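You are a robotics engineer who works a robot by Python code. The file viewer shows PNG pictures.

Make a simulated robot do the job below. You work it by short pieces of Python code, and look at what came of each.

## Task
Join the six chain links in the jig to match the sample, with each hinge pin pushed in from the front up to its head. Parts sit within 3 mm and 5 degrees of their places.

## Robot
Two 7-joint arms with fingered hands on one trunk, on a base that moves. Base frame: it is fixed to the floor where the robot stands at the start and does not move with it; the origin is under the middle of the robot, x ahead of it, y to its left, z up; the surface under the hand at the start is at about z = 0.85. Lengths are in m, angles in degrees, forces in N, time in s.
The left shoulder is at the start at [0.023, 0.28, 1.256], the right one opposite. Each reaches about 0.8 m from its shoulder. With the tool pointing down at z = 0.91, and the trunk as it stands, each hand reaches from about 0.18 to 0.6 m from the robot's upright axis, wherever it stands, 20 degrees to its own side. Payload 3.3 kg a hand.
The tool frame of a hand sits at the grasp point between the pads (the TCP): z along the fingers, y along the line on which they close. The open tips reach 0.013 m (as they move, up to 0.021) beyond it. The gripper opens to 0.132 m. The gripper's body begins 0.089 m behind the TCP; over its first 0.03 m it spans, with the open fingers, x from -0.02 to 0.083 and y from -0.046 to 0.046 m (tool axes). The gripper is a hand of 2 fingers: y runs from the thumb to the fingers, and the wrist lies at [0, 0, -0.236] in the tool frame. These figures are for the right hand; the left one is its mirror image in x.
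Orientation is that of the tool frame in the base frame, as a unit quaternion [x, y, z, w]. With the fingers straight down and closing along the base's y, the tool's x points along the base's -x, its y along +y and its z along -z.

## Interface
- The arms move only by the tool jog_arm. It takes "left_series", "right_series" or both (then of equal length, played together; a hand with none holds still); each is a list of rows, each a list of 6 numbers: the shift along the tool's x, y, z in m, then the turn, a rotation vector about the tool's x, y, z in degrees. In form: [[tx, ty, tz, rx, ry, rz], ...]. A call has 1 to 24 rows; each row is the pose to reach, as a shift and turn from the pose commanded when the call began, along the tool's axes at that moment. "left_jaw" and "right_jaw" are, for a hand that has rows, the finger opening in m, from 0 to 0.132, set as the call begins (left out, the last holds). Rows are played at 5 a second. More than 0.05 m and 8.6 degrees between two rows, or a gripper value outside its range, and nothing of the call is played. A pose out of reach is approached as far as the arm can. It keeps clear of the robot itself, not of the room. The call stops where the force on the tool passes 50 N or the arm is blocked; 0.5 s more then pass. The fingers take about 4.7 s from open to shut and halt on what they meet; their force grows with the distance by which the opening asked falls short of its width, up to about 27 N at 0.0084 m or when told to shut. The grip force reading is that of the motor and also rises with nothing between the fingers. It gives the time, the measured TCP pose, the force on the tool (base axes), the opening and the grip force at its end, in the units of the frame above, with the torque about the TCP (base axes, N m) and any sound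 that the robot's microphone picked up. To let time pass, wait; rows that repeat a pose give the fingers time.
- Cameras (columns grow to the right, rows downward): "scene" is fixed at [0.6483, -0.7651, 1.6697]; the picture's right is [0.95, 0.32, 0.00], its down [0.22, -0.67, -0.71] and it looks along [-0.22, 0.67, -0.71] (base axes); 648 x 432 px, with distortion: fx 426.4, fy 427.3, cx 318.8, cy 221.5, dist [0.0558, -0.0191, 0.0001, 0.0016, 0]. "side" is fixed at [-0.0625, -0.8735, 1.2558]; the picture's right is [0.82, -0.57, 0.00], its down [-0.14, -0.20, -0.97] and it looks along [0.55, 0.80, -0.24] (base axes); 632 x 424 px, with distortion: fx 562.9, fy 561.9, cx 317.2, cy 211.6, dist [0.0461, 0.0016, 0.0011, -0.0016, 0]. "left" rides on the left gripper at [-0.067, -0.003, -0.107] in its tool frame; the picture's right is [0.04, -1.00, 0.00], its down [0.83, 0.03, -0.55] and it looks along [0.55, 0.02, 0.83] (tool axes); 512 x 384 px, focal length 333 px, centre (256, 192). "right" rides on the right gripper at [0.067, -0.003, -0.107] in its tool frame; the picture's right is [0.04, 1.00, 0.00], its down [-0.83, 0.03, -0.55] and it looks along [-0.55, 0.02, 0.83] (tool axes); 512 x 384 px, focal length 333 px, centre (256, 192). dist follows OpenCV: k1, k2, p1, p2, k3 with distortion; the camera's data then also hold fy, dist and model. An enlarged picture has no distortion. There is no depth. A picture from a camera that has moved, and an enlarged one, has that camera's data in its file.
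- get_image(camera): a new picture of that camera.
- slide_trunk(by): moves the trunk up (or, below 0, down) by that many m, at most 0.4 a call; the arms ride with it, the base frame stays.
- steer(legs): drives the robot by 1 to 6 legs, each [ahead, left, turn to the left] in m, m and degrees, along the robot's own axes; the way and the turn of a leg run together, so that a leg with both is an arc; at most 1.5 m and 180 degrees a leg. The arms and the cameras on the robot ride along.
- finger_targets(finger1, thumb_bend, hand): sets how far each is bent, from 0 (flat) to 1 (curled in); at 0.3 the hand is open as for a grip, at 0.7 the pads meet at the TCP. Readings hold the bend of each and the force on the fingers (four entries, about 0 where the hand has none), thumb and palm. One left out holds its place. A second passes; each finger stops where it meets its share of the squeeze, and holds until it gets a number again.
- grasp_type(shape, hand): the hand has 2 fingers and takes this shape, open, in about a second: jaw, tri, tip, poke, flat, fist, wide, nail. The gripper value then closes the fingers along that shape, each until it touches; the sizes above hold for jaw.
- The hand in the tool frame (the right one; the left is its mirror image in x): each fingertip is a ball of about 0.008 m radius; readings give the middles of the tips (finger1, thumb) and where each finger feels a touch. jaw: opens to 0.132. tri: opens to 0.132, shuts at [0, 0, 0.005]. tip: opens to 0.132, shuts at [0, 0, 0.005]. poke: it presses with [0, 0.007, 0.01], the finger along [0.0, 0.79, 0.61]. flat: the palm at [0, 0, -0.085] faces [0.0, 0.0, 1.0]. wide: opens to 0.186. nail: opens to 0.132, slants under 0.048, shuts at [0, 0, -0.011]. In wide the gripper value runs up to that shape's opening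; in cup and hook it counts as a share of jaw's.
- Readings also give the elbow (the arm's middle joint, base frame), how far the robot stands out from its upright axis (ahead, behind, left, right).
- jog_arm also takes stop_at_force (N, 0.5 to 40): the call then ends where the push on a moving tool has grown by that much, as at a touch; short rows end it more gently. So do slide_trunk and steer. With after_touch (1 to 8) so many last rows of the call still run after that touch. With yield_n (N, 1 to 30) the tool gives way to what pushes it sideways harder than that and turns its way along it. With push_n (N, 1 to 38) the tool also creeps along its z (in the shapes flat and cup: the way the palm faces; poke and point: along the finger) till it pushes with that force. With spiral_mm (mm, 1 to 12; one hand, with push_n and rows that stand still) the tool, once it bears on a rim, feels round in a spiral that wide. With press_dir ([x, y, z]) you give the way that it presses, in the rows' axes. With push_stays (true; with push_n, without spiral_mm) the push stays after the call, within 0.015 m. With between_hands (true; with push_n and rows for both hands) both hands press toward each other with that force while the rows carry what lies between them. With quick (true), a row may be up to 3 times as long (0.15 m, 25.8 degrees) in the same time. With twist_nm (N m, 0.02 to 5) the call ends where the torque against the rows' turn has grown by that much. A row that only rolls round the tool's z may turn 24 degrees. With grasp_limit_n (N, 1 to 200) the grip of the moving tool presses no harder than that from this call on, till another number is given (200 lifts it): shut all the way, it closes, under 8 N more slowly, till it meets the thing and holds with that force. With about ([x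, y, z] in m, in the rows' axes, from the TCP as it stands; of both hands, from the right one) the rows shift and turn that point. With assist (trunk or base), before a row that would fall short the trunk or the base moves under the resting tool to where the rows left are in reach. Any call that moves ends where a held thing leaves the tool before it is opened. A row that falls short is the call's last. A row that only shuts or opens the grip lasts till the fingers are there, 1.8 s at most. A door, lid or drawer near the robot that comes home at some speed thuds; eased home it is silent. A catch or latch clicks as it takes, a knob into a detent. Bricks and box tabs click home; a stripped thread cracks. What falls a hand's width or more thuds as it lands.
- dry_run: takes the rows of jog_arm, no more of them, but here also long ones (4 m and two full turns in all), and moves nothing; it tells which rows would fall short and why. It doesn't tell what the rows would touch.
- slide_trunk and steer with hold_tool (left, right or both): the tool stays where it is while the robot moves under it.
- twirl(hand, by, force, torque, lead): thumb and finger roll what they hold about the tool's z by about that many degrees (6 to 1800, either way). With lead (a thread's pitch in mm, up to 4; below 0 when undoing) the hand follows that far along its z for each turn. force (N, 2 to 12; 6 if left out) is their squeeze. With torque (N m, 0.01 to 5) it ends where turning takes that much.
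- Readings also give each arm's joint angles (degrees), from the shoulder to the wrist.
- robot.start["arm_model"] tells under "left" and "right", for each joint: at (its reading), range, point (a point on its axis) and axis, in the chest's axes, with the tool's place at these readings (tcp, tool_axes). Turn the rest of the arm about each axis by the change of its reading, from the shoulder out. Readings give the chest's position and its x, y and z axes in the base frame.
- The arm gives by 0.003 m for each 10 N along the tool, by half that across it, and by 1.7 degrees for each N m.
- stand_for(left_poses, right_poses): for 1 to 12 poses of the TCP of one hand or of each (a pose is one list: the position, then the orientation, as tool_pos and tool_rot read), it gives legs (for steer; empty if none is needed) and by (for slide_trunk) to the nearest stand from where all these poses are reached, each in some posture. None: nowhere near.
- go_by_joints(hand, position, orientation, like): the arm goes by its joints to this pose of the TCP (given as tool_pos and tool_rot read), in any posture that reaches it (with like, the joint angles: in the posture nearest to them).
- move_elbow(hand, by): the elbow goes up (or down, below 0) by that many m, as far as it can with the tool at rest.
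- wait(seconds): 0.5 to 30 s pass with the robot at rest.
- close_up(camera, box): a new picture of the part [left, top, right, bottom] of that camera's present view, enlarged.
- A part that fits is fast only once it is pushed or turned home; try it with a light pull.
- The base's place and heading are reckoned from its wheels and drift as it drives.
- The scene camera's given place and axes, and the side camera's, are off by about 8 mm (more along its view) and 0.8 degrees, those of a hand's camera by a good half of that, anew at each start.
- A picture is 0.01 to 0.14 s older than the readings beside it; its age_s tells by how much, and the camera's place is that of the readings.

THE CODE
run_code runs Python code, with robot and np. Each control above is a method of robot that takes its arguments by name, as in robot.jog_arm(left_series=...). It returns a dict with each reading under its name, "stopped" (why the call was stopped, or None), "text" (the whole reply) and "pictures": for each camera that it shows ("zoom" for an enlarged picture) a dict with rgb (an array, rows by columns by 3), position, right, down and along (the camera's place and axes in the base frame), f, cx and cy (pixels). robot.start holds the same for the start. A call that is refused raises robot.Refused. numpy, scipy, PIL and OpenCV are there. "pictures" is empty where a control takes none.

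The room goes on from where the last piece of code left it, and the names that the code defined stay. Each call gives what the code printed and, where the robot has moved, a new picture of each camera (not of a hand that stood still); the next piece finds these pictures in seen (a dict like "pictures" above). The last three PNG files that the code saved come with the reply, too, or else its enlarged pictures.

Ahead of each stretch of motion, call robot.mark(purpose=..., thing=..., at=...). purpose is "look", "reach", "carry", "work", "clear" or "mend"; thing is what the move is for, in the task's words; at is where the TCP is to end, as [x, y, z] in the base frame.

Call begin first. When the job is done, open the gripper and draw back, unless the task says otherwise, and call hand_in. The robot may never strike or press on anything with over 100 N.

Request:
begin()

```text
The code runs in /workdir/runs/start0.
t: 0.0
left_tool_pos: [0.3278, 0.2457, 1.1422]
left_tool_rot: [0.001, 1.0, -0.001, -0.001]
left_force: [0.2, 0.6, 0.2]
left_torque: [-0.03, 0.0, -0.02]
left_grip_width: 0.1317
left_gripper_force: 0.1
left_shape: jaw
left_bend: [0.3, 0.3]
left_finger forces: [0.0, 0.0, 0.0, 0.0, 0.1, 0.0]
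left_fingertips: [[-0.0001, 0.0741, 0.0051], [0.0001, -0.0748, 0.0048]]
left_joint angles: [136.7, 34.0, -106.4, 115.6, -83.6, 38.2, -101.7]
left_elbow: [0.2076, 0.4195, 1.4354]
right_tool_pos: [0.2824, -0.0184, 1.1888]
right_tool_rot: [0.0, 1.0, -0.001, -0.001]
right_force: [-0.2, -0.1, -0.5]
right_torque: [0.01, -0.02, 0.0]
right_grip_width: 0.1318
right_gripper_force: 0.0
right_shape: jaw
right_bend: [0.3, 0.3]
right_finger forces: [0.0, 0.0, 0.0, 0.0, 0.1, 0.0]
right_fingertips: [[-0.0008, 0.0741, 0.0042], [-0.0001, -0.0739, 0.0052]]
right_joint angles: [138.5, -5.1, -91.1, 89.6, -83.7, 47.4, 97.0]
right_elbow: [0.2129, -0.2244, 1.4695]
trunk travel left (down, up): [-0.537, 0.223]
robot x, y, heading: [0.0021, -0.0003, -0.1]
stands out: [0.42, 0.28, 0.488, 0.335]
chest position: [0.0068, 0.001, 1.256]
chest axes: [[0.9999, 0.0, -0.0156], [0.0, 1.0, -0.0012], [0.0156, 0.0012, 0.9999]]
at 0 s; pictures: scene, right, left, side
```

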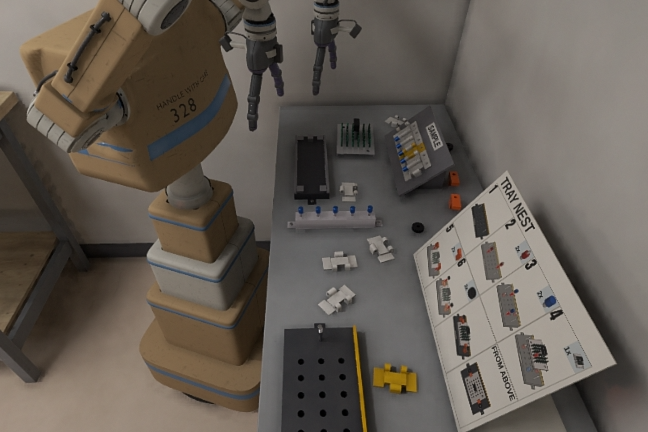

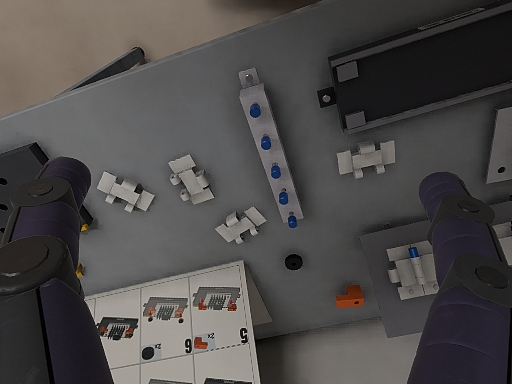

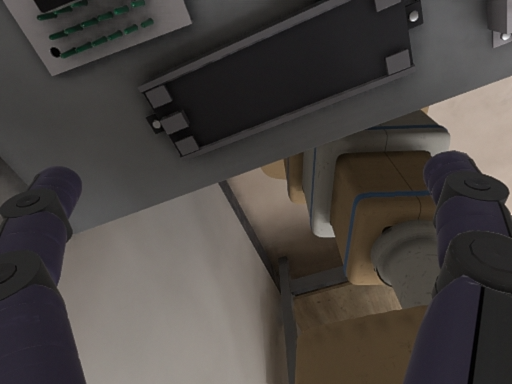

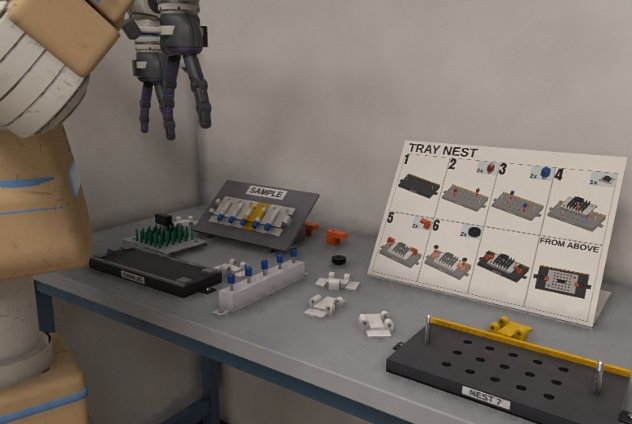

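```python
from PIL import Image
import os
print(robot.start.keys())
print(robot.start['arm_model'])
for k,v in robot.start['pictures'].items():
    print(k,{a:b for a,b in v.items() if a!='rgb'})
def zoom(cam,box,name=None):
    r=robot.close_up(camera=cam,box=box)
    p=r['pictures']['zoom']
    if name: Image.fromarray(p['rgb']).save(name)
    return p
z1=zoom('scene',[270,100,470,240],'a.png')
z2=zoom('side',[180,165,340,265],'b.png')
z3=zoom('side',[80,200,260,320],'c.png')
print({a:b for a,b in z1.items() if a!='rgb'}, z1['rgb'].shape)
```

```text
dict_keys(['stopped', 'text', 't', 'left_tool_pos', 'left_tool_rot', 'left_force', 'left_torque', 'left_grip_width', 'left_gripper_force', 'left_shape', 'left_bend', 'left_finger forces', 'left_fingertips', 'left_joint angles', 'left_elbow', 'right_tool_pos', 'right_tool_rot', 'right_force', 'right_torque', 'right_grip_width', 'right_gripper_force', 'right_shape', 'right_bend', 'right_finger forces', 'right_fingertips', 'right_joint angles', 'right_elbow', 'trunk travel left (down, up)', 'robot x, y, heading', 'stands out', 'chest position', 'chest axes', 'pictures', 'arm_model'])
{'left': {'at': [136.75, 33.97, -106.37, 115.64, -83.63, 38.22, -101.69], 'range': [[-66.0, 170.0], [-23.0, 147.0], [-147.0, 147.0], [2.0, 144.0], [-84.0, 84.0], [-115.0, 115.0], [-172.0, 172.0]], 'point': [[0.016, 0.2126, 0.0012], [0.016, 0.2787, 0.0013], [0.0655, 0.3274, 0.0542], [0.1972, 0.4186, 0.1835], [0.2722, 0.2332, 0.1848], [0.3161, 0.2422, 0.13], [0.317, 0.2423, 0.075]], 'axis': [[0.0, -1.0, -0.0012], [-0.7305, -0.0009, 0.6829], [-0.5664, -0.558, -0.6065], [0.5933, 0.2347, -0.77], [-0.7581, -0.1586, -0.6325], [-0.2031, 0.9791, -0.0021], [-0.0178, -0.0016, 0.9998]], 'slides': [False, False, False, False, False, False, False], 'tcp': [0.3203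, 0.2426, -0.1063], 'tool_axes': [[-0.9998, -0.0006, -0.0178], [-0.0006, 1.0, 0.0016], [0.0178, 0.0016, -0.9998]]}, 'right': {'at': [138.46, -5.1, -91.13, 89.61, -83.7, 47.41, 96.99], 'range': [[-66.0, 170.0], [-23.0, 147.0], [-147.0, 147.0], [2.0, 144.0], [-84.0, 84.0], [-115.0, 115.0], [-172.0, 172.0]], 'point': [[0.016, -0.2157, 0.0007], [0.0161, -0.2818, 0.0006], [0.0735, -0.2741, 0.0659], [0.2065, -0.2279, 0.2161], [0.2173, -0.0283, 0.2227], [0.2699, -0.0219, 0.1757], [0.2708, -0.0218, 0.1208]], 'axis': [[0.0, -1.0, -0.0012], [0.7506, 0.0008, -0.6608], [0.6582, 0.0881, 0.7477], [-0.7516, 0.0188, 0.6594], [0.6585, 0.0813, 0.7482], [-0.1217, 0.9926, -0.0007], [0.0178, 0.0015, -0.9998]], 'slides': [False, False, False, False, False, False, False], 'tcp': [0.2741, -0.0215, -0.0606], 'tool_axes': [[-0.9998, -0.0001, -0.0178], [-0.0001, 1.0, 0.0015], [0.0178, 0.0015, -0.9998]]}}
scene {'position': array([ 0.6483, -0.7651,  1.6697]), 'right': array([0.9487, 0.3162, 0.    ]), 'down': array([ 0.2239, -0.6716, -0.7063]), 'along': array([-0.2233,  0.6701, -0.7079]), 'f': 426.4, 'cx': 318.8, 'cy': 221.5, 'fy': 427.3, 'dist': array([ 0.0558, -0.0191,  0.0001,  0.0016,  0.    ]), 'model': 'radial', 'age_s': 0.099}
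right {'position': array([ 0.2165, -0.0219,  1.2967]), 'right': array([-4.100e-02,  9.992e-01, -9.000e-04]), 'down': array([0.8338, 0.0347, 0.551 ]), 'along': array([ 0.5506,  0.0218, -0.8345]), 'f': 333.1, 'cx': 256.0, 'cy': 192.0, 'age_s': 0.102}
left {'position': array([0.3948, 0.2434, 1.25  ]), 'right': array([-4.120e-02, -9.992e-01, -8.000e-04]), 'down': array([-0.8323,  0.0339,  0.5532]), 'along': array([-0.5528,  0.0234, -0.833 ]), 'f': 333.1, 'cx': 256.0, 'cy': 192.0, 'age_s': 0.104}
side {'position': array([-0.0625, -0.8735,  1.2558]), 'right': array([ 0.821, -0.571,  0.   ]), 'down': array([-0.1392, -0.2002, -0.9698]), 'along': array([ 0.5537,  0.7962, -0.2438]), 'f': 562.9, 'cx': 317.2, 'cy': 211.6, 'fy': 561.9, 'dist': array([ 0.0461,  0.0016,  0.0011, -0.0016,  0.    ]), 'model': 'radial', 'age_s': 0.072}
{'position': array([ 0.6483, -0.7651,  1.6697]), 'right': array([0.9487, 0.3162, 0.    ]), 'down': array([ 0.2239, -0.6716, -0.7063]), 'along': array([-0.2233,  0.6701, -0.7079]), 'f': 1336.4, 'cx': 165.3, 'cy': 378.3, 'age_s': 0.099} (436, 648, 3)
at 0 s; pictures: a.png, b.png, c.png
```

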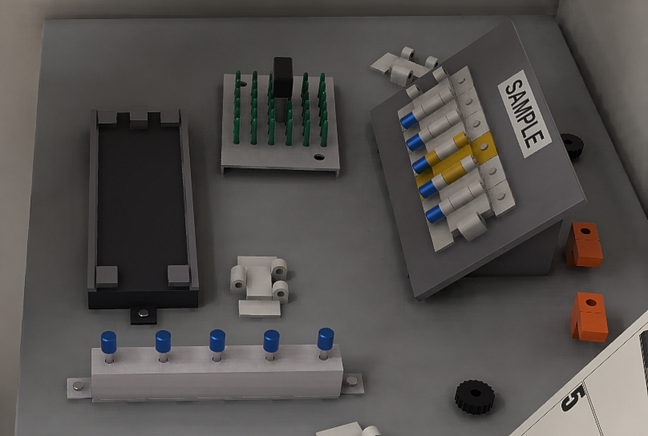

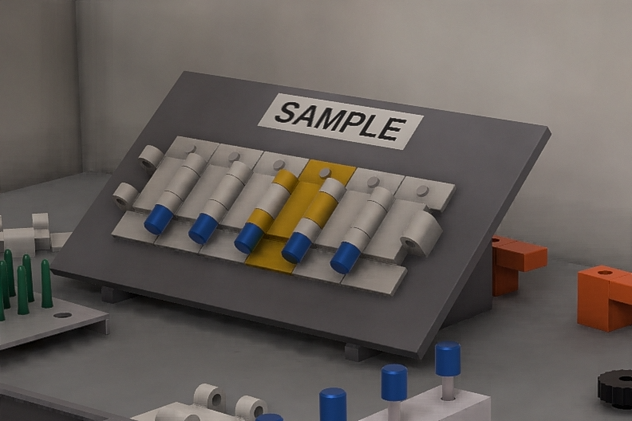

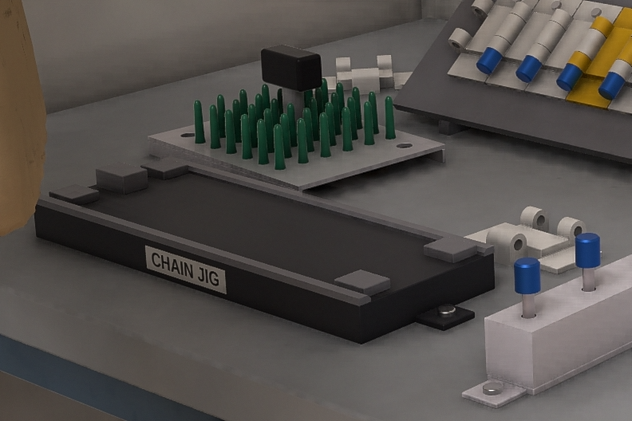

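```python
z1=zoom('scene',[310,225,420,320],'a.png')
z2=zoom('scene',[360,345,440,410],'b.png')
z3=zoom('scene',[375,105,455,185],'c.png')
```

```text
at 0 s; pictures: a.png, b.png, c.png
```

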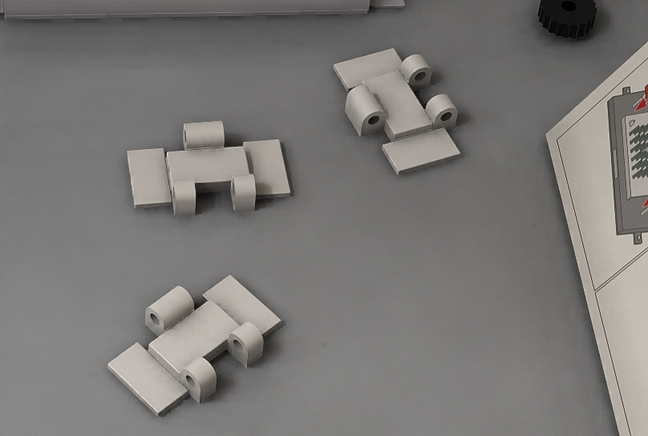

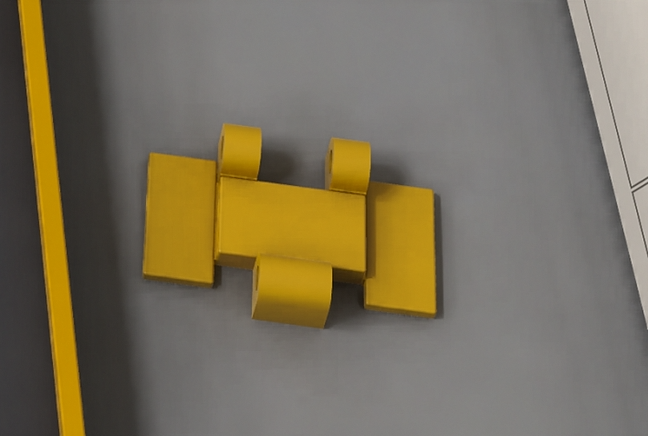

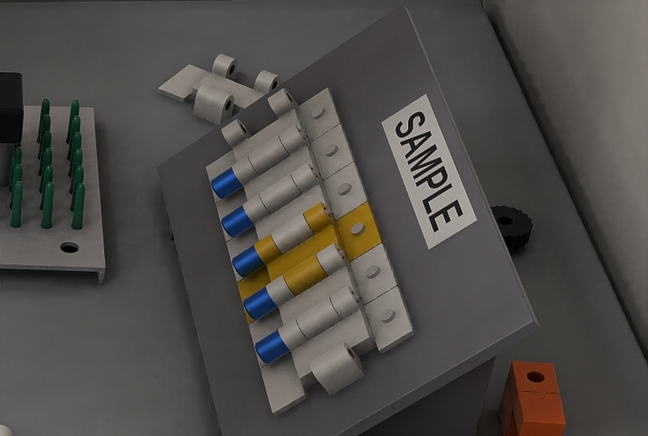

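```python
z1=zoom('right',[90,140,220,230],'a.png')
z2=zoom('right',[310,110,420,200],'b.png')
z3=zoom('right',[200,60,330,250],'c.png')
```

```text
at 0 s; pictures: a.png, b.png, c.png
```

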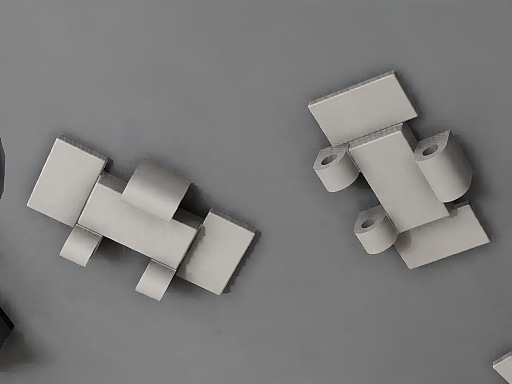

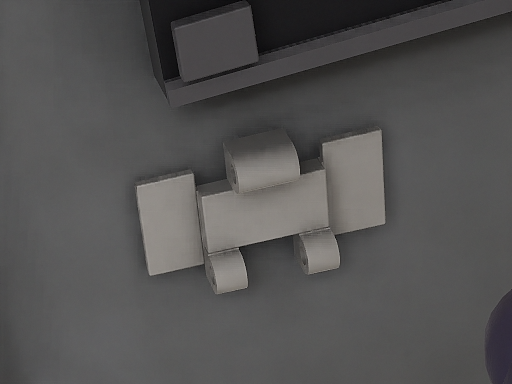

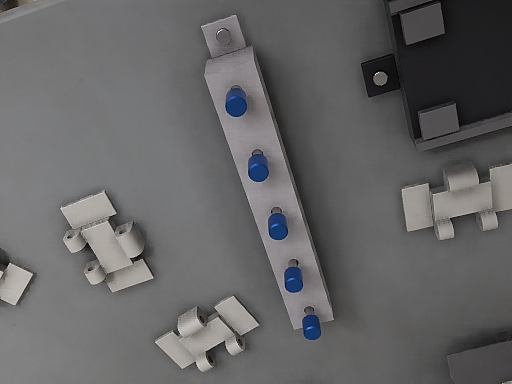

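```python
z1=zoom('left',[120,50,270,170],'a.png')
z2=zoom('left',[300,0,450,110],'b.png')
z3=zoom('side',[295,260,405,345],'c.png')
```

```text
at 0 s; pictures: a.png, b.png, c.png
```

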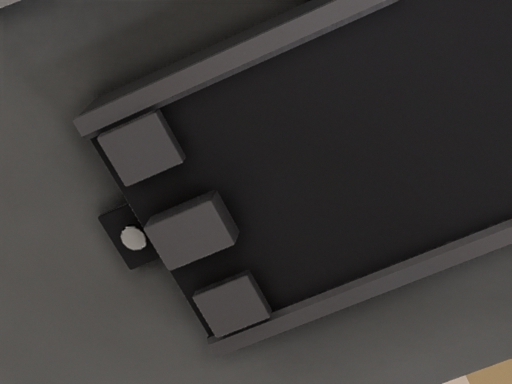

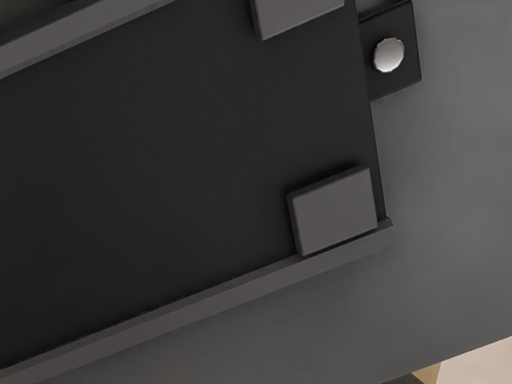

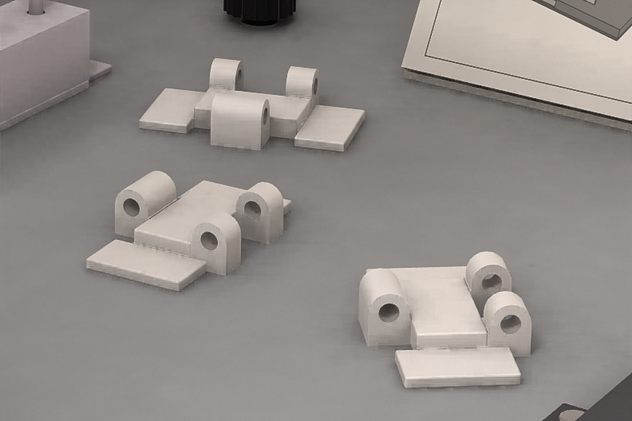

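```python
import cv2, pickle
from scipy.spatial.transform import Rotation as Rot
from scipy.optimize import least_squares
np.set_printoptions(precision=4,suppress=True,linewidth=160)
def camR(p): return np.array([p['right'],p['down'],p['along']]).T
def ray(p,uv):
    u,v=uv
    if 'dist' in p:
        K=np.array([[p['f'],0,p['cx']],[0,p['fy'],p['cy']],[0,0,1]])
        x,y=cv2.undistortPoints(np.array([[[u,v]]],float),K,np.array(p['dist']))[0,0]
    else:
        x,y=(u-p['cx'])/p['f'],(v-p['cy'])/p.get('fy',p['f'])
    d=camR(p)@np.array([x,y,1.]); return np.array(p['position']),d/np.linalg.norm(d)
def onz(p,uv,z):
    o,d=ray(p,uv); return o+d*(z-o[2])/d[2]
def proj(p,X):
    X=np.atleast_2d(X); c=(X-p['position'])@camR(p)
    if 'dist' in p:
        K=np.array([[p['f'],0,p['cx']],[0,p['fy'],p['cy']],[0,0,1]])
        return cv2.projectPoints(c,np.zeros(3),np.zeros(3),K,np.array(p['dist']))[0][:,0]
    return np.c_[p['f']*c[:,0]/c[:,2]+p['cx'],p['f']*c[:,1]/c[:,2]+p['cy']]
def tri(obs):
    A=np.zeros((3,3));b=np.zeros(3)
    rs=[ray(p,uv) for p,uv in obs]
    for o,d in rs:
        M=np.eye(3)-np.outer(d,d);A+=M;b+=M@o
    X=np.linalg.solve(A,b)
    return X,np.array([np.linalg.norm(np.cross(X-o,d)) for o,d in rs])
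Z={}
def zz(key,cam,box,save=None,scale=1):
    p=zoom(cam,box); p['cam']=cam; Z[key]=p
    if save:
        im=Image.fromarray(p['rgb'])
        if scale!=1: im=im.resize((int(im.width*scale),int(im.height*scale)),Image.LANCZOS)
        im.save(save)
    return p
def show(p,name,scale=2,gamma=1.0):
    a=(255*(p['rgb']/255.)**gamma).astype(np.uint8)
    im=Image.fromarray(a); im=im.resize((int(im.width*scale),int(im.height*scale)),Image.LANCZOS); im.save(name)
zz('sc_jig','scene',[258,132,366,204]); show(Z['sc_jig'],'a.png',2,0.6)
zz('si_jig','side',[85,225,225,319]); show(Z['si_jig'],'b.png',2,0.6)
zz('sc_rack','scene',[280,175,388,247]); show(Z['sc_rack'],'c.png',2,0.8)
for k in Z: print(k,Z[k]['f'],Z[k]['cx'],Z[k]['cy'],Z[k]['rgb'].shape)
```

```text
sc_jig 2559.4 364.9 537.7 (436, 648, 3)
si_jig 2526.7 1037.9 -59.6 (421, 632, 3)
sc_rack 2561.4 233.0 280.8 (436, 648, 3)
at 0 s; pictures: a.png, b.png, c.png
```

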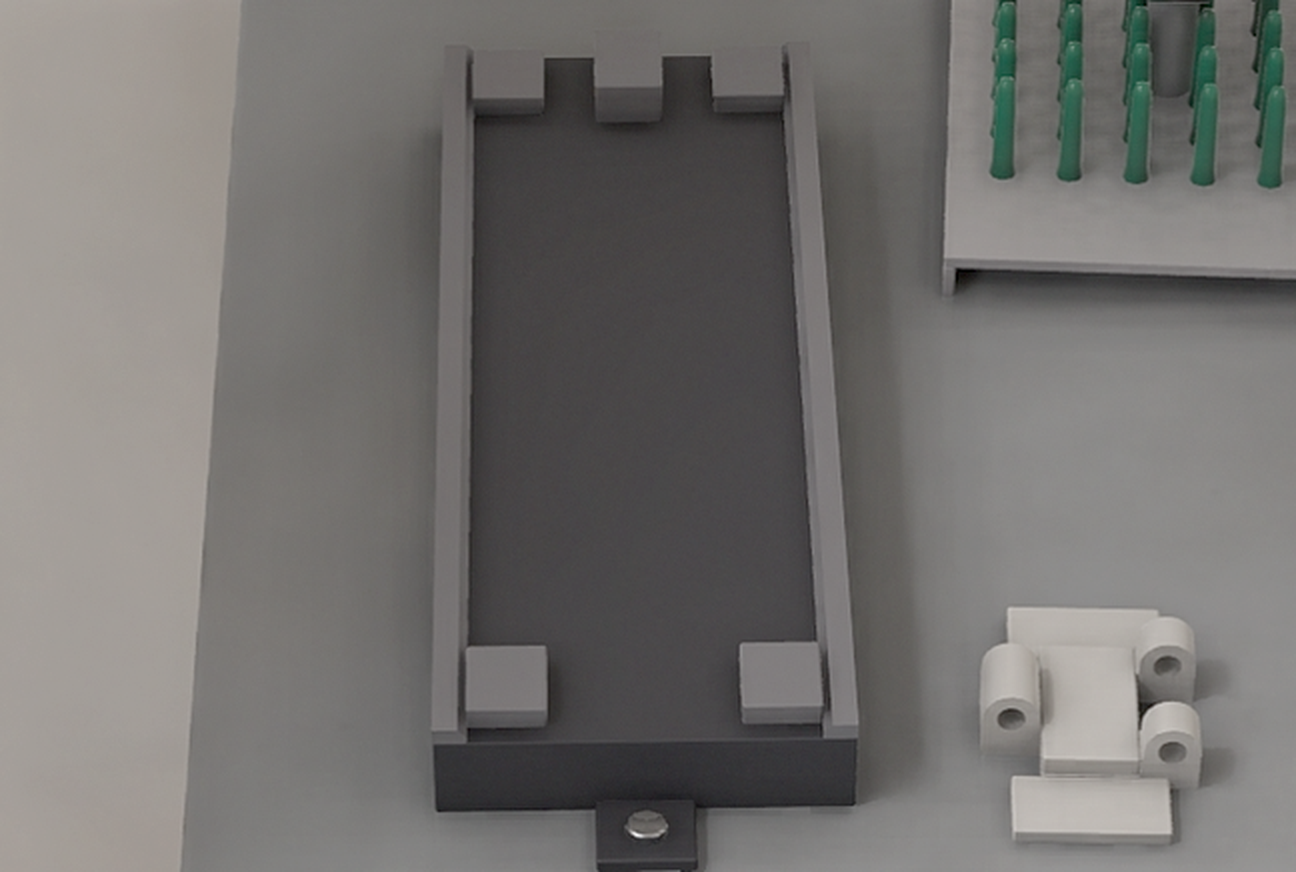

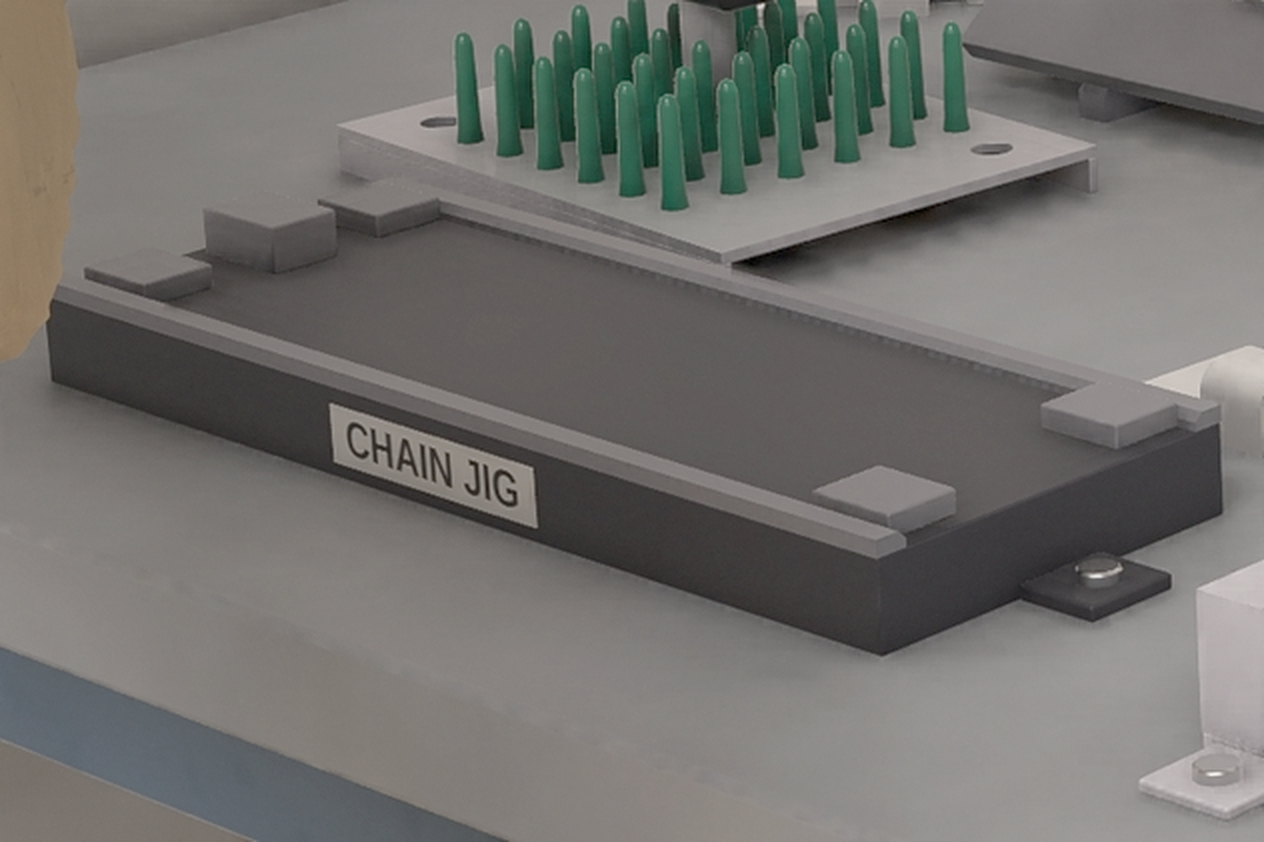

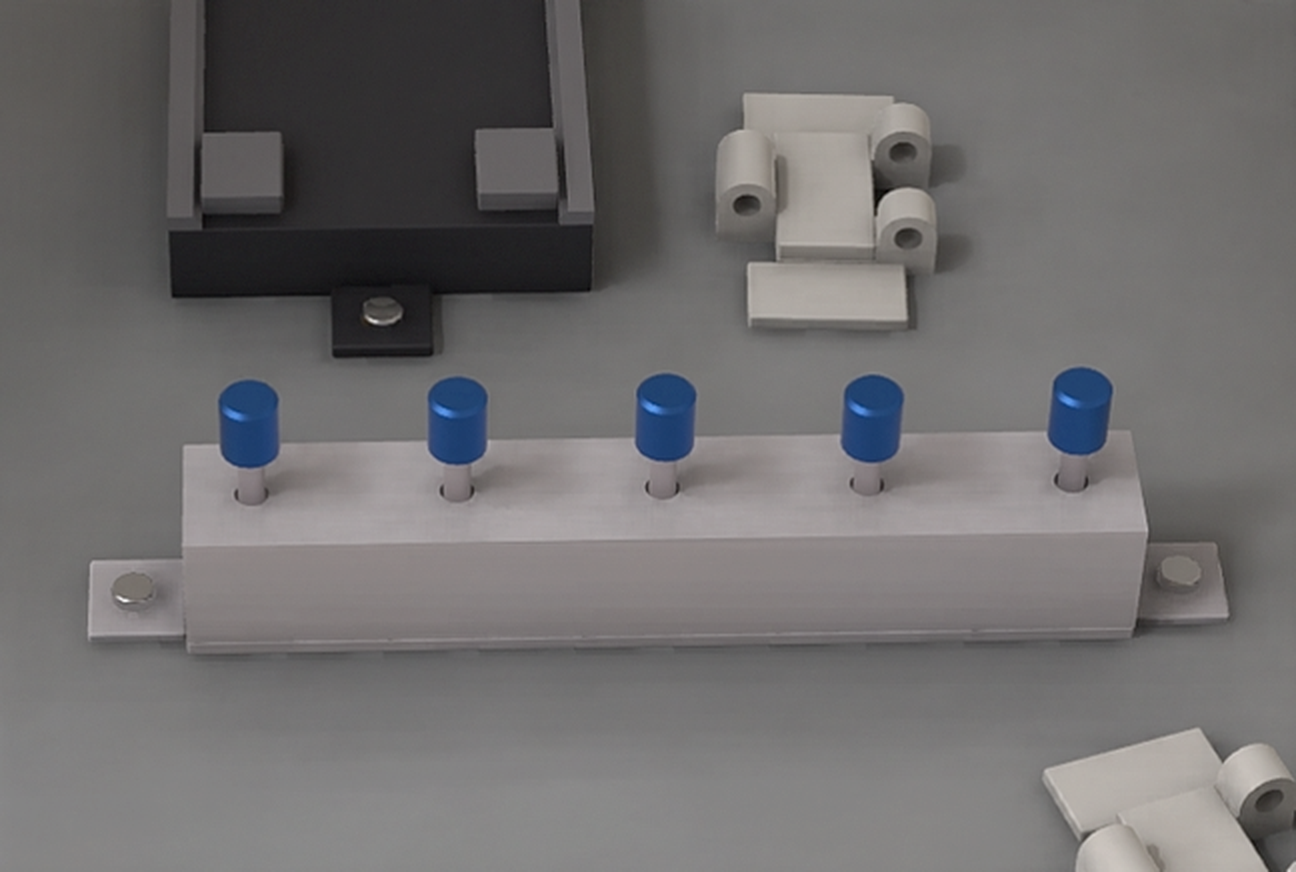

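```python
zz('si_rack','side',[205,243,320,320]); show(Z['si_rack'],'a.png',2,0.9)
zz('r_jig','right',[305,45,425,135]); show(Z['r_jig'],'b.png',2,0.6)
zz('r_rack','right',[165,60,397,234]); show(Z['r_rack'],'c.png',2,0.8)
```

```text
at 0 s; pictures: a.png, b.png, c.png
```

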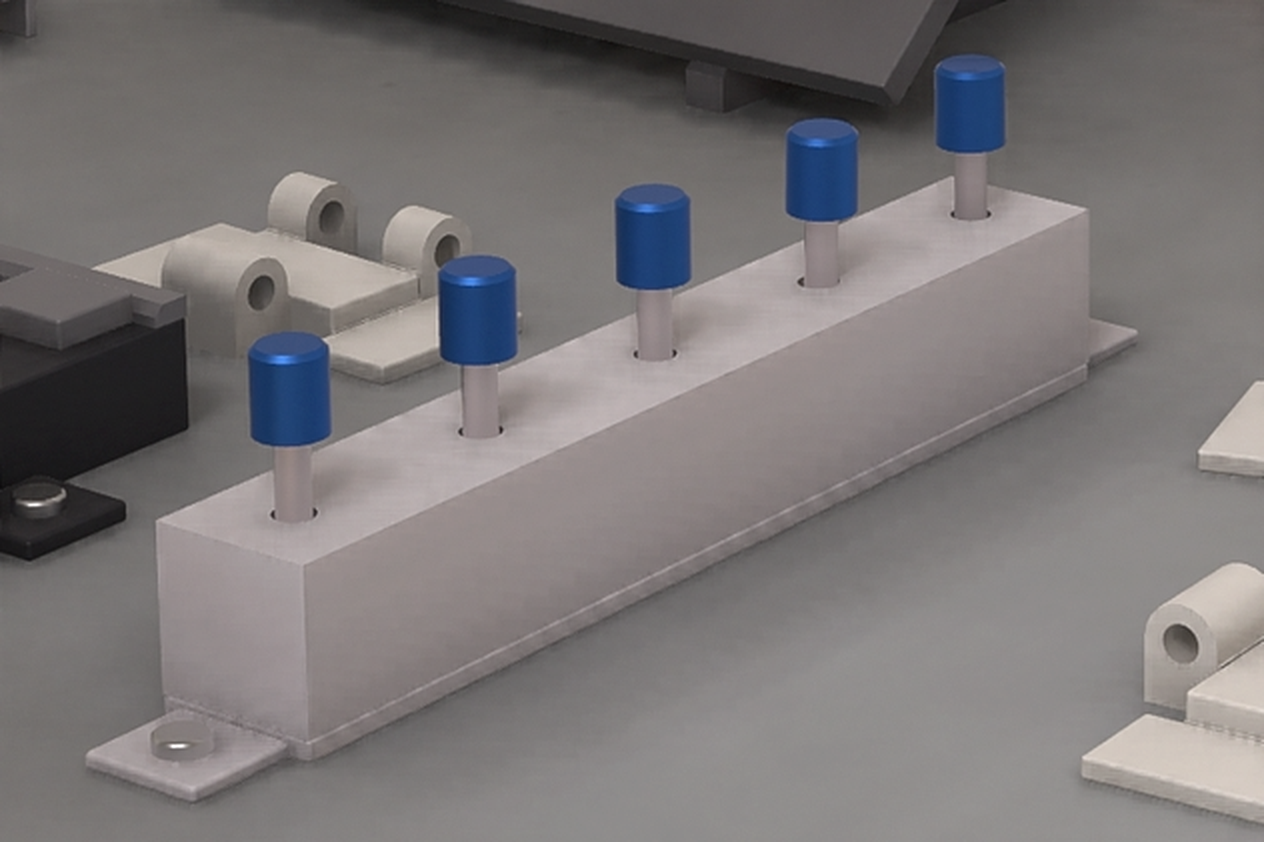

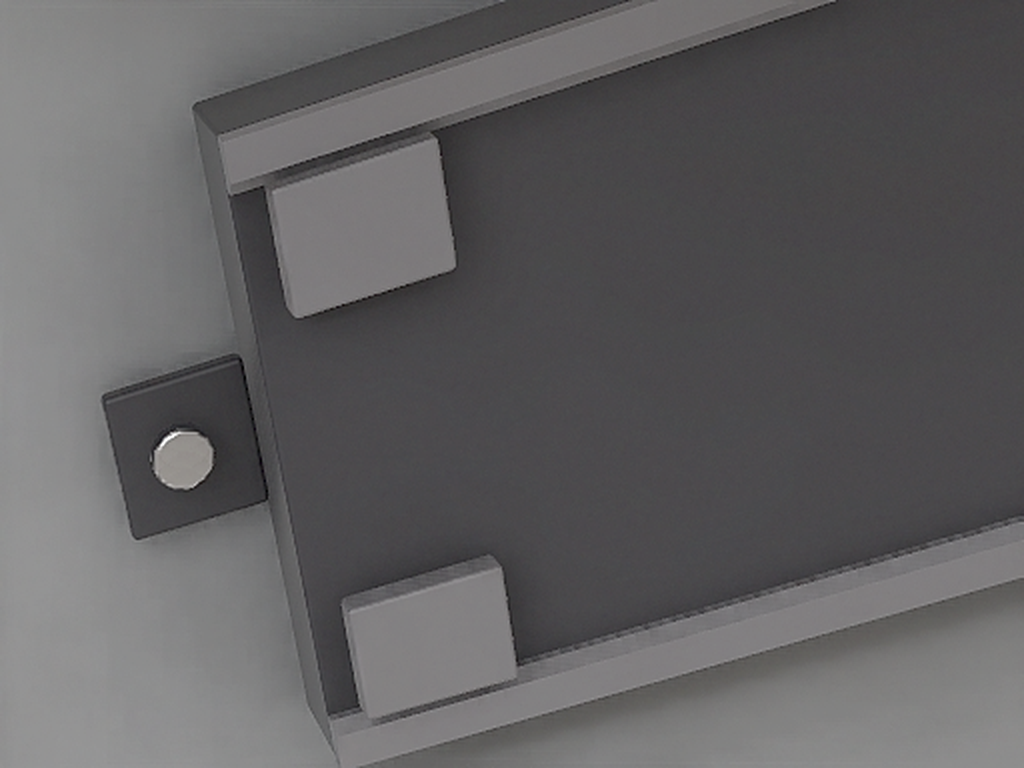

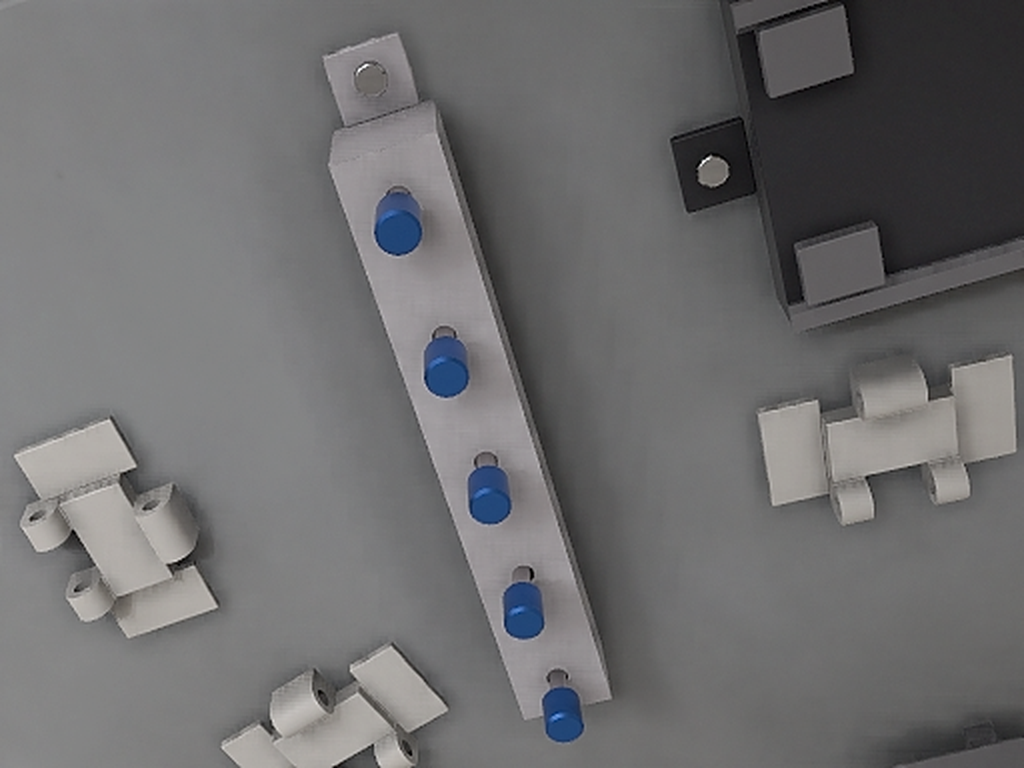

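```python
zz('l_jigL','left',[120,75,232,159]); show(Z['l_jigL'],'a.png',2,0.6)
zz('l_jigR','left',[330,0,442,84]); show(Z['l_jigR'],'b.png',2,0.6)
zz('l_rack','left',[412,0,512,75]); show(Z['l_rack'],'c.png',2,0.8)
```

```text
at 0 s; pictures: a.png, b.png, c.png
```

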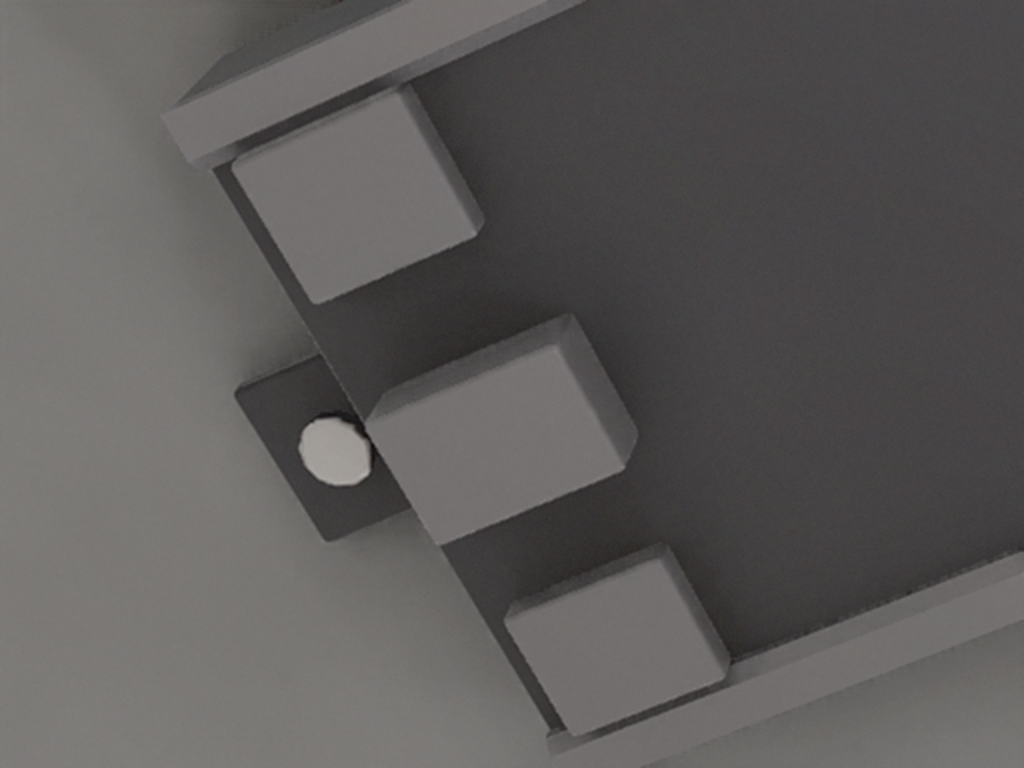

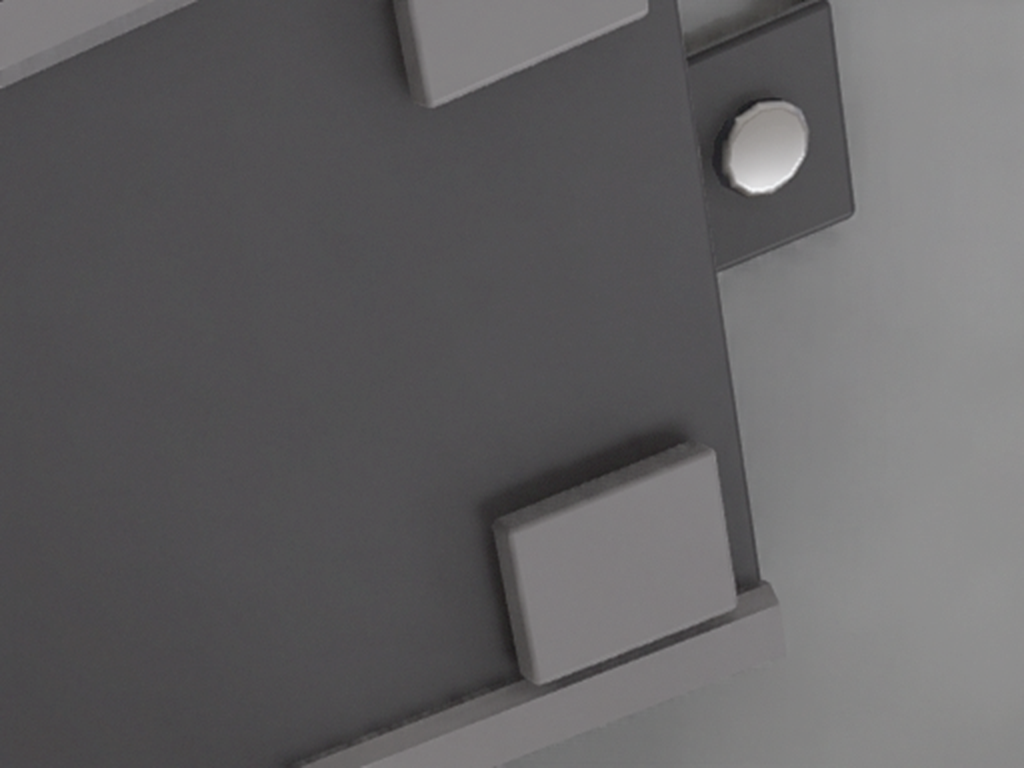

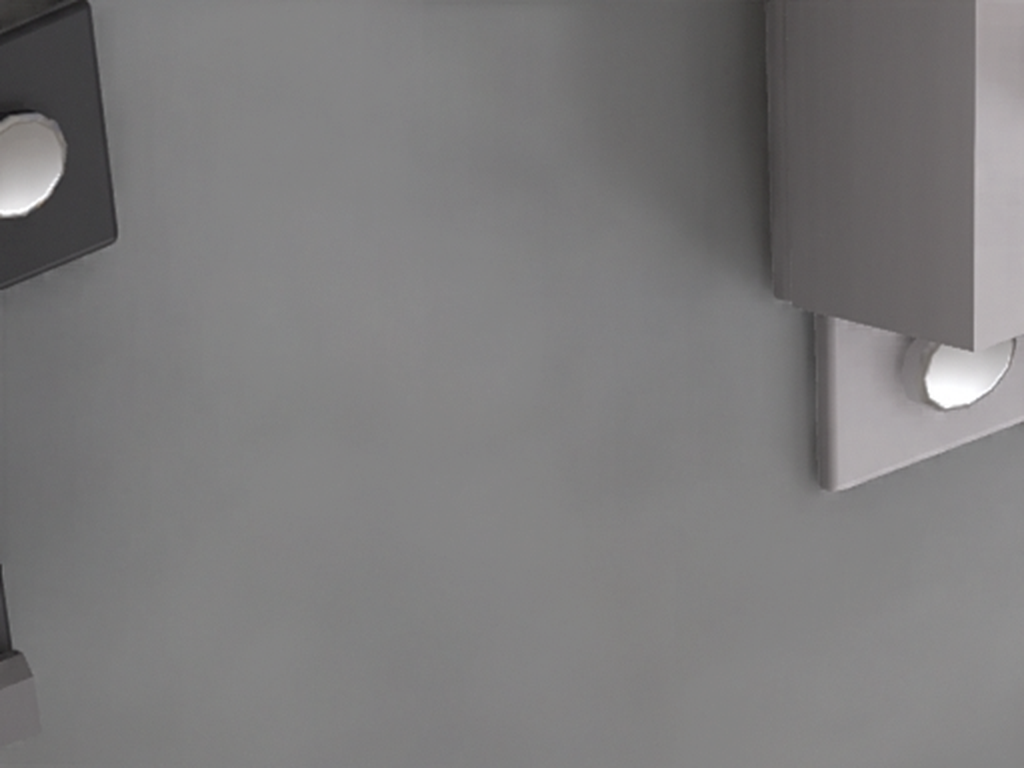

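```python
OBS=[]
def add(key,d,s=2):
    for n,uv in d.items(): OBS.append((key,n,(np.array(uv,float)+0.5)/s-0.5))
add('sc_jig',dict(RFir=(466,646),RFic=(546,645),RFor=(465,711),RFoc=(546,709),RBic=(739,643),RBir=(819,642),RBoc=(742,708),RBor=(822,707),
 LFor=(473,51),LFoc=(544,50),LFic=(544,97),LFir=(472,98),LCof=(595,32),LCob=(661,32),LCib=(662,87),LCif=(595,88),LBoc=(711,48),LBor=(782,47),LBir=(783,95),LBic=(713,96),
 boltR=(647,822),JFR=(436,810),JBR=(855,804)))
add('si_jig',dict(RFir=(813,492),RFic=(880,465),RFoc=(955,488),RFor=(888,514),RBic=(1042,403),RBir=(1102,380),RBor=(1177,401),RBoc=(1116,425),
 LFor=(85,270),LFoc=(153,250),LFic=(211,266),LFir=(144,286),LCof=(204,208),LCob=(265,191),LCib=(334,210),LCif=(272,228),LBoc=(319,198),LBir=(439,196),LBic=(378,215),
 boltR=(1098,566),JFR=(882,656),JBR=(1222,512)))
add('r_jig',dict(RFor=(272,187),RFir=(439,138),RFic=(457,267),RFoc=(296,319),RBoc=(348,609),RBic=(502,565),RBir=(518,677),RBor=(369,719),boltR=(184,460),JFR=(194,105)))
add('l_jigR',dict(RFic=(508,530),RFoc=(715,448),RFor=(737,607),RFir=(537,685),RBic=(430,107),RBoc=(648,13),boltR=(768,146)))
add('l_jigL',dict(LBor=(232,165),LBir=(398,92),LBic=(478,234),LBoc=(314,304),LCob=(365,423),LCib=(555,344),LCif=(625,468),LCof=(438,545),LFoc=(504,620),LFic=(660,556),LFir=(725,678),LFor=(573,736)))
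add('sc_rack',dict(rbolt=(133,587),p1=(248,396),p2=(457,393),p3=(666,390),p4=(873,391),p5=(1082,383),kFL=(184,446),kFR=(184,546),kBL=(1129,431),kBR=(1148,531),kFRb=(188,654),kBRb=(1133,637)))
add('si_rack',dict(rbolt=(183,734),p1=(289,344),p2=(477,267),p3=(653,195),p4=(822,129),p5=(970,65),kFL=(157,520),kFR=(303,565),kBR=(1088,209),kBL=(957,176),kFRb=(308,760),kBRb=(1087,379)))
add('r_rack',dict(rbolt=(371,79),p1=(398,234),p2=(447,378),p3=(490,505),p4=(524,621),p5=(564,726),kFR=(330,167),kFL=(438,134),kBL=(611,698),kBR=(524,719),kFRb=(333,130)))
add('l_rack',dict(kFL=(974,351)))
CORR={c:np.zeros(6) for c in ['scene','side','left','right']}
def cc(p,corr=None):
    c=(CORR if corr is None else corr)[p['cam']]
    R=camR(p); U,_,Vt=np.linalg.svd(R); R=U@Vt
    R2=R@Rot.from_rotvec(c[3:]).as_matrix()
    q=dict(p); q['position']=np.array(p['position'])+R@c[:3]; q['right'],q['down'],q['along']=R2.T
    return q
def bundle(extra=None):
    names=sorted({n for _,n,_ in OBS})
    X0={n:tri([(cc(Z[k]),uv) for k,m,uv in OBS if m==n])[0] for n in names}
    cams=list(CORR)
    def unpack(x):
        return {c:x[6*i:6*i+6] for i,c in enumerate(cams)},{n:x[24+3*i:27+3*i] for i,n in enumerate(names)}
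    def f(x):
        co,X=unpack(x); r=[]
        P={k:cc(Z[k],co) for k in {k for k,_,_ in OBS}}
        for k,n,uv in OBS: r+=list((proj(P[k],X[n])[0]-uv)/0.7)
        for c in cams:
            s=1 if c in('scene','side') else 0.55
            r+=list(co[c][:3]/(np.array([.005,.005,.008])*s))+list(co[c][3:]/(np.radians(.5)*s))
        if extra: r+=extra(X)
        return np.array(r)
    x0=np.concatenate([CORR[c] for c in cams]+[X0[n] for n in names])
    s=least_squares(f,x0,x_scale=1e-3)
    co,X=unpack(s.x); return co,X,s
def extra(X):
    r=[]
    for grp in (['RFir','RFic','RFor','RFoc','RBic','RBir','RBoc','RBor','LFor','LFoc','LFic','LFir','LBoc','LBor','LBir','LBic'],['kFL','kFR','kBL','kBR'],['JFR','JBR','kFRb','kBRb'],['p1','p2','p3','p4','p5']):
        zs=np.array([X[n][2] for n in grp]); r+=list((zs-zs.mean())/0.0002)
    return r
co,X,s=bundle(extra)
for c in co: print(c,co[c][:3]*1000,np.degrees(co[c][3:]))
for n in X: print(n,X[n])
print(np.sqrt(np.mean(s.fun**2)))
CORR.update(co)
```

```text
scene [ 0.6602  8.2348 -1.847 ] [ 0.4154  0.1558 -0.2836]
side [ 0.1531 -7.7902  7.2903] [ 0.0625  0.1278 -0.2258]
left [ 0.1701 -1.2353  0.2762] [0.086  0.2625 0.0981]
right [ 0.9397 -1.9723 -4.2659] [-0.0089 -0.0422  0.0439]
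JBR [0.3926 0.1079 0.8518]
JFR [0.299  0.073  0.8519]
LBic [0.2784 0.3407 0.8793]
LBir [0.2959 0.3473 0.8793]
LBoc [0.2705 0.3627 0.8793]
LBor [0.2881 0.3691 0.8793]
LCib [0.2662 0.3322 0.8852]
LCif [0.2496 0.326  0.8853]
LCob [0.2569 0.3578 0.885 ]
LCof [0.2403 0.3515 0.8853]
LFic [0.2348 0.3248 0.8792]
LFir [0.217  0.3185 0.8793]
LFoc [0.2267 0.3467 0.8791]
LFor [0.2091 0.3402 0.8791]
RBic [0.358  0.1244 0.8793]
RBir [0.3756 0.131  0.8793]
RBoc [0.3659 0.1026 0.8792]
RBor [0.3835 0.1091 0.8792]
RFic [0.3143 0.1085 0.8793]
RFir [0.2967 0.1021 0.8793]
RFoc [0.3223 0.0866 0.8793]
RFor [0.3045 0.0801 0.8792]
boltR [0.3503 0.0784 0.8583]
kBL [0.5312 0.065  0.8855]
kBR [0.5419 0.0356 0.8853]
kBRb [0.5418 0.036  0.8518]
kFL [ 0.3334 -0.0069  0.8854]
kFR [ 0.3447 -0.0368  0.8853]
kFRb [ 0.3443 -0.0369  0.8519]
p1 [ 0.353  -0.0169  0.9145]
p2 [ 0.3953 -0.0013  0.9144]
p3 [0.4376 0.0142 0.9144]
p4 [0.48   0.0282 0.9144]
p5 [0.5221 0.0453 0.9144]
rbolt [ 0.3276 -0.0262  0.8569]
0.5620912532213012
at 0 s; pictures: none, as the robot has not moved
```

```python
zz('sc_B','scene',[300,236,378,288]); show(Z['sc_B'],'a.png',2,1)
zz('si_B','side',[290,280,365,330]); show(Z['si_B'],'b.png',2,1)
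zz('r_B','right',[150,148,234,211]); show(Z['r_B'],'c.png',2,1)
```

```text
at 0 s; pictures: a.png, b.png, c.png
```

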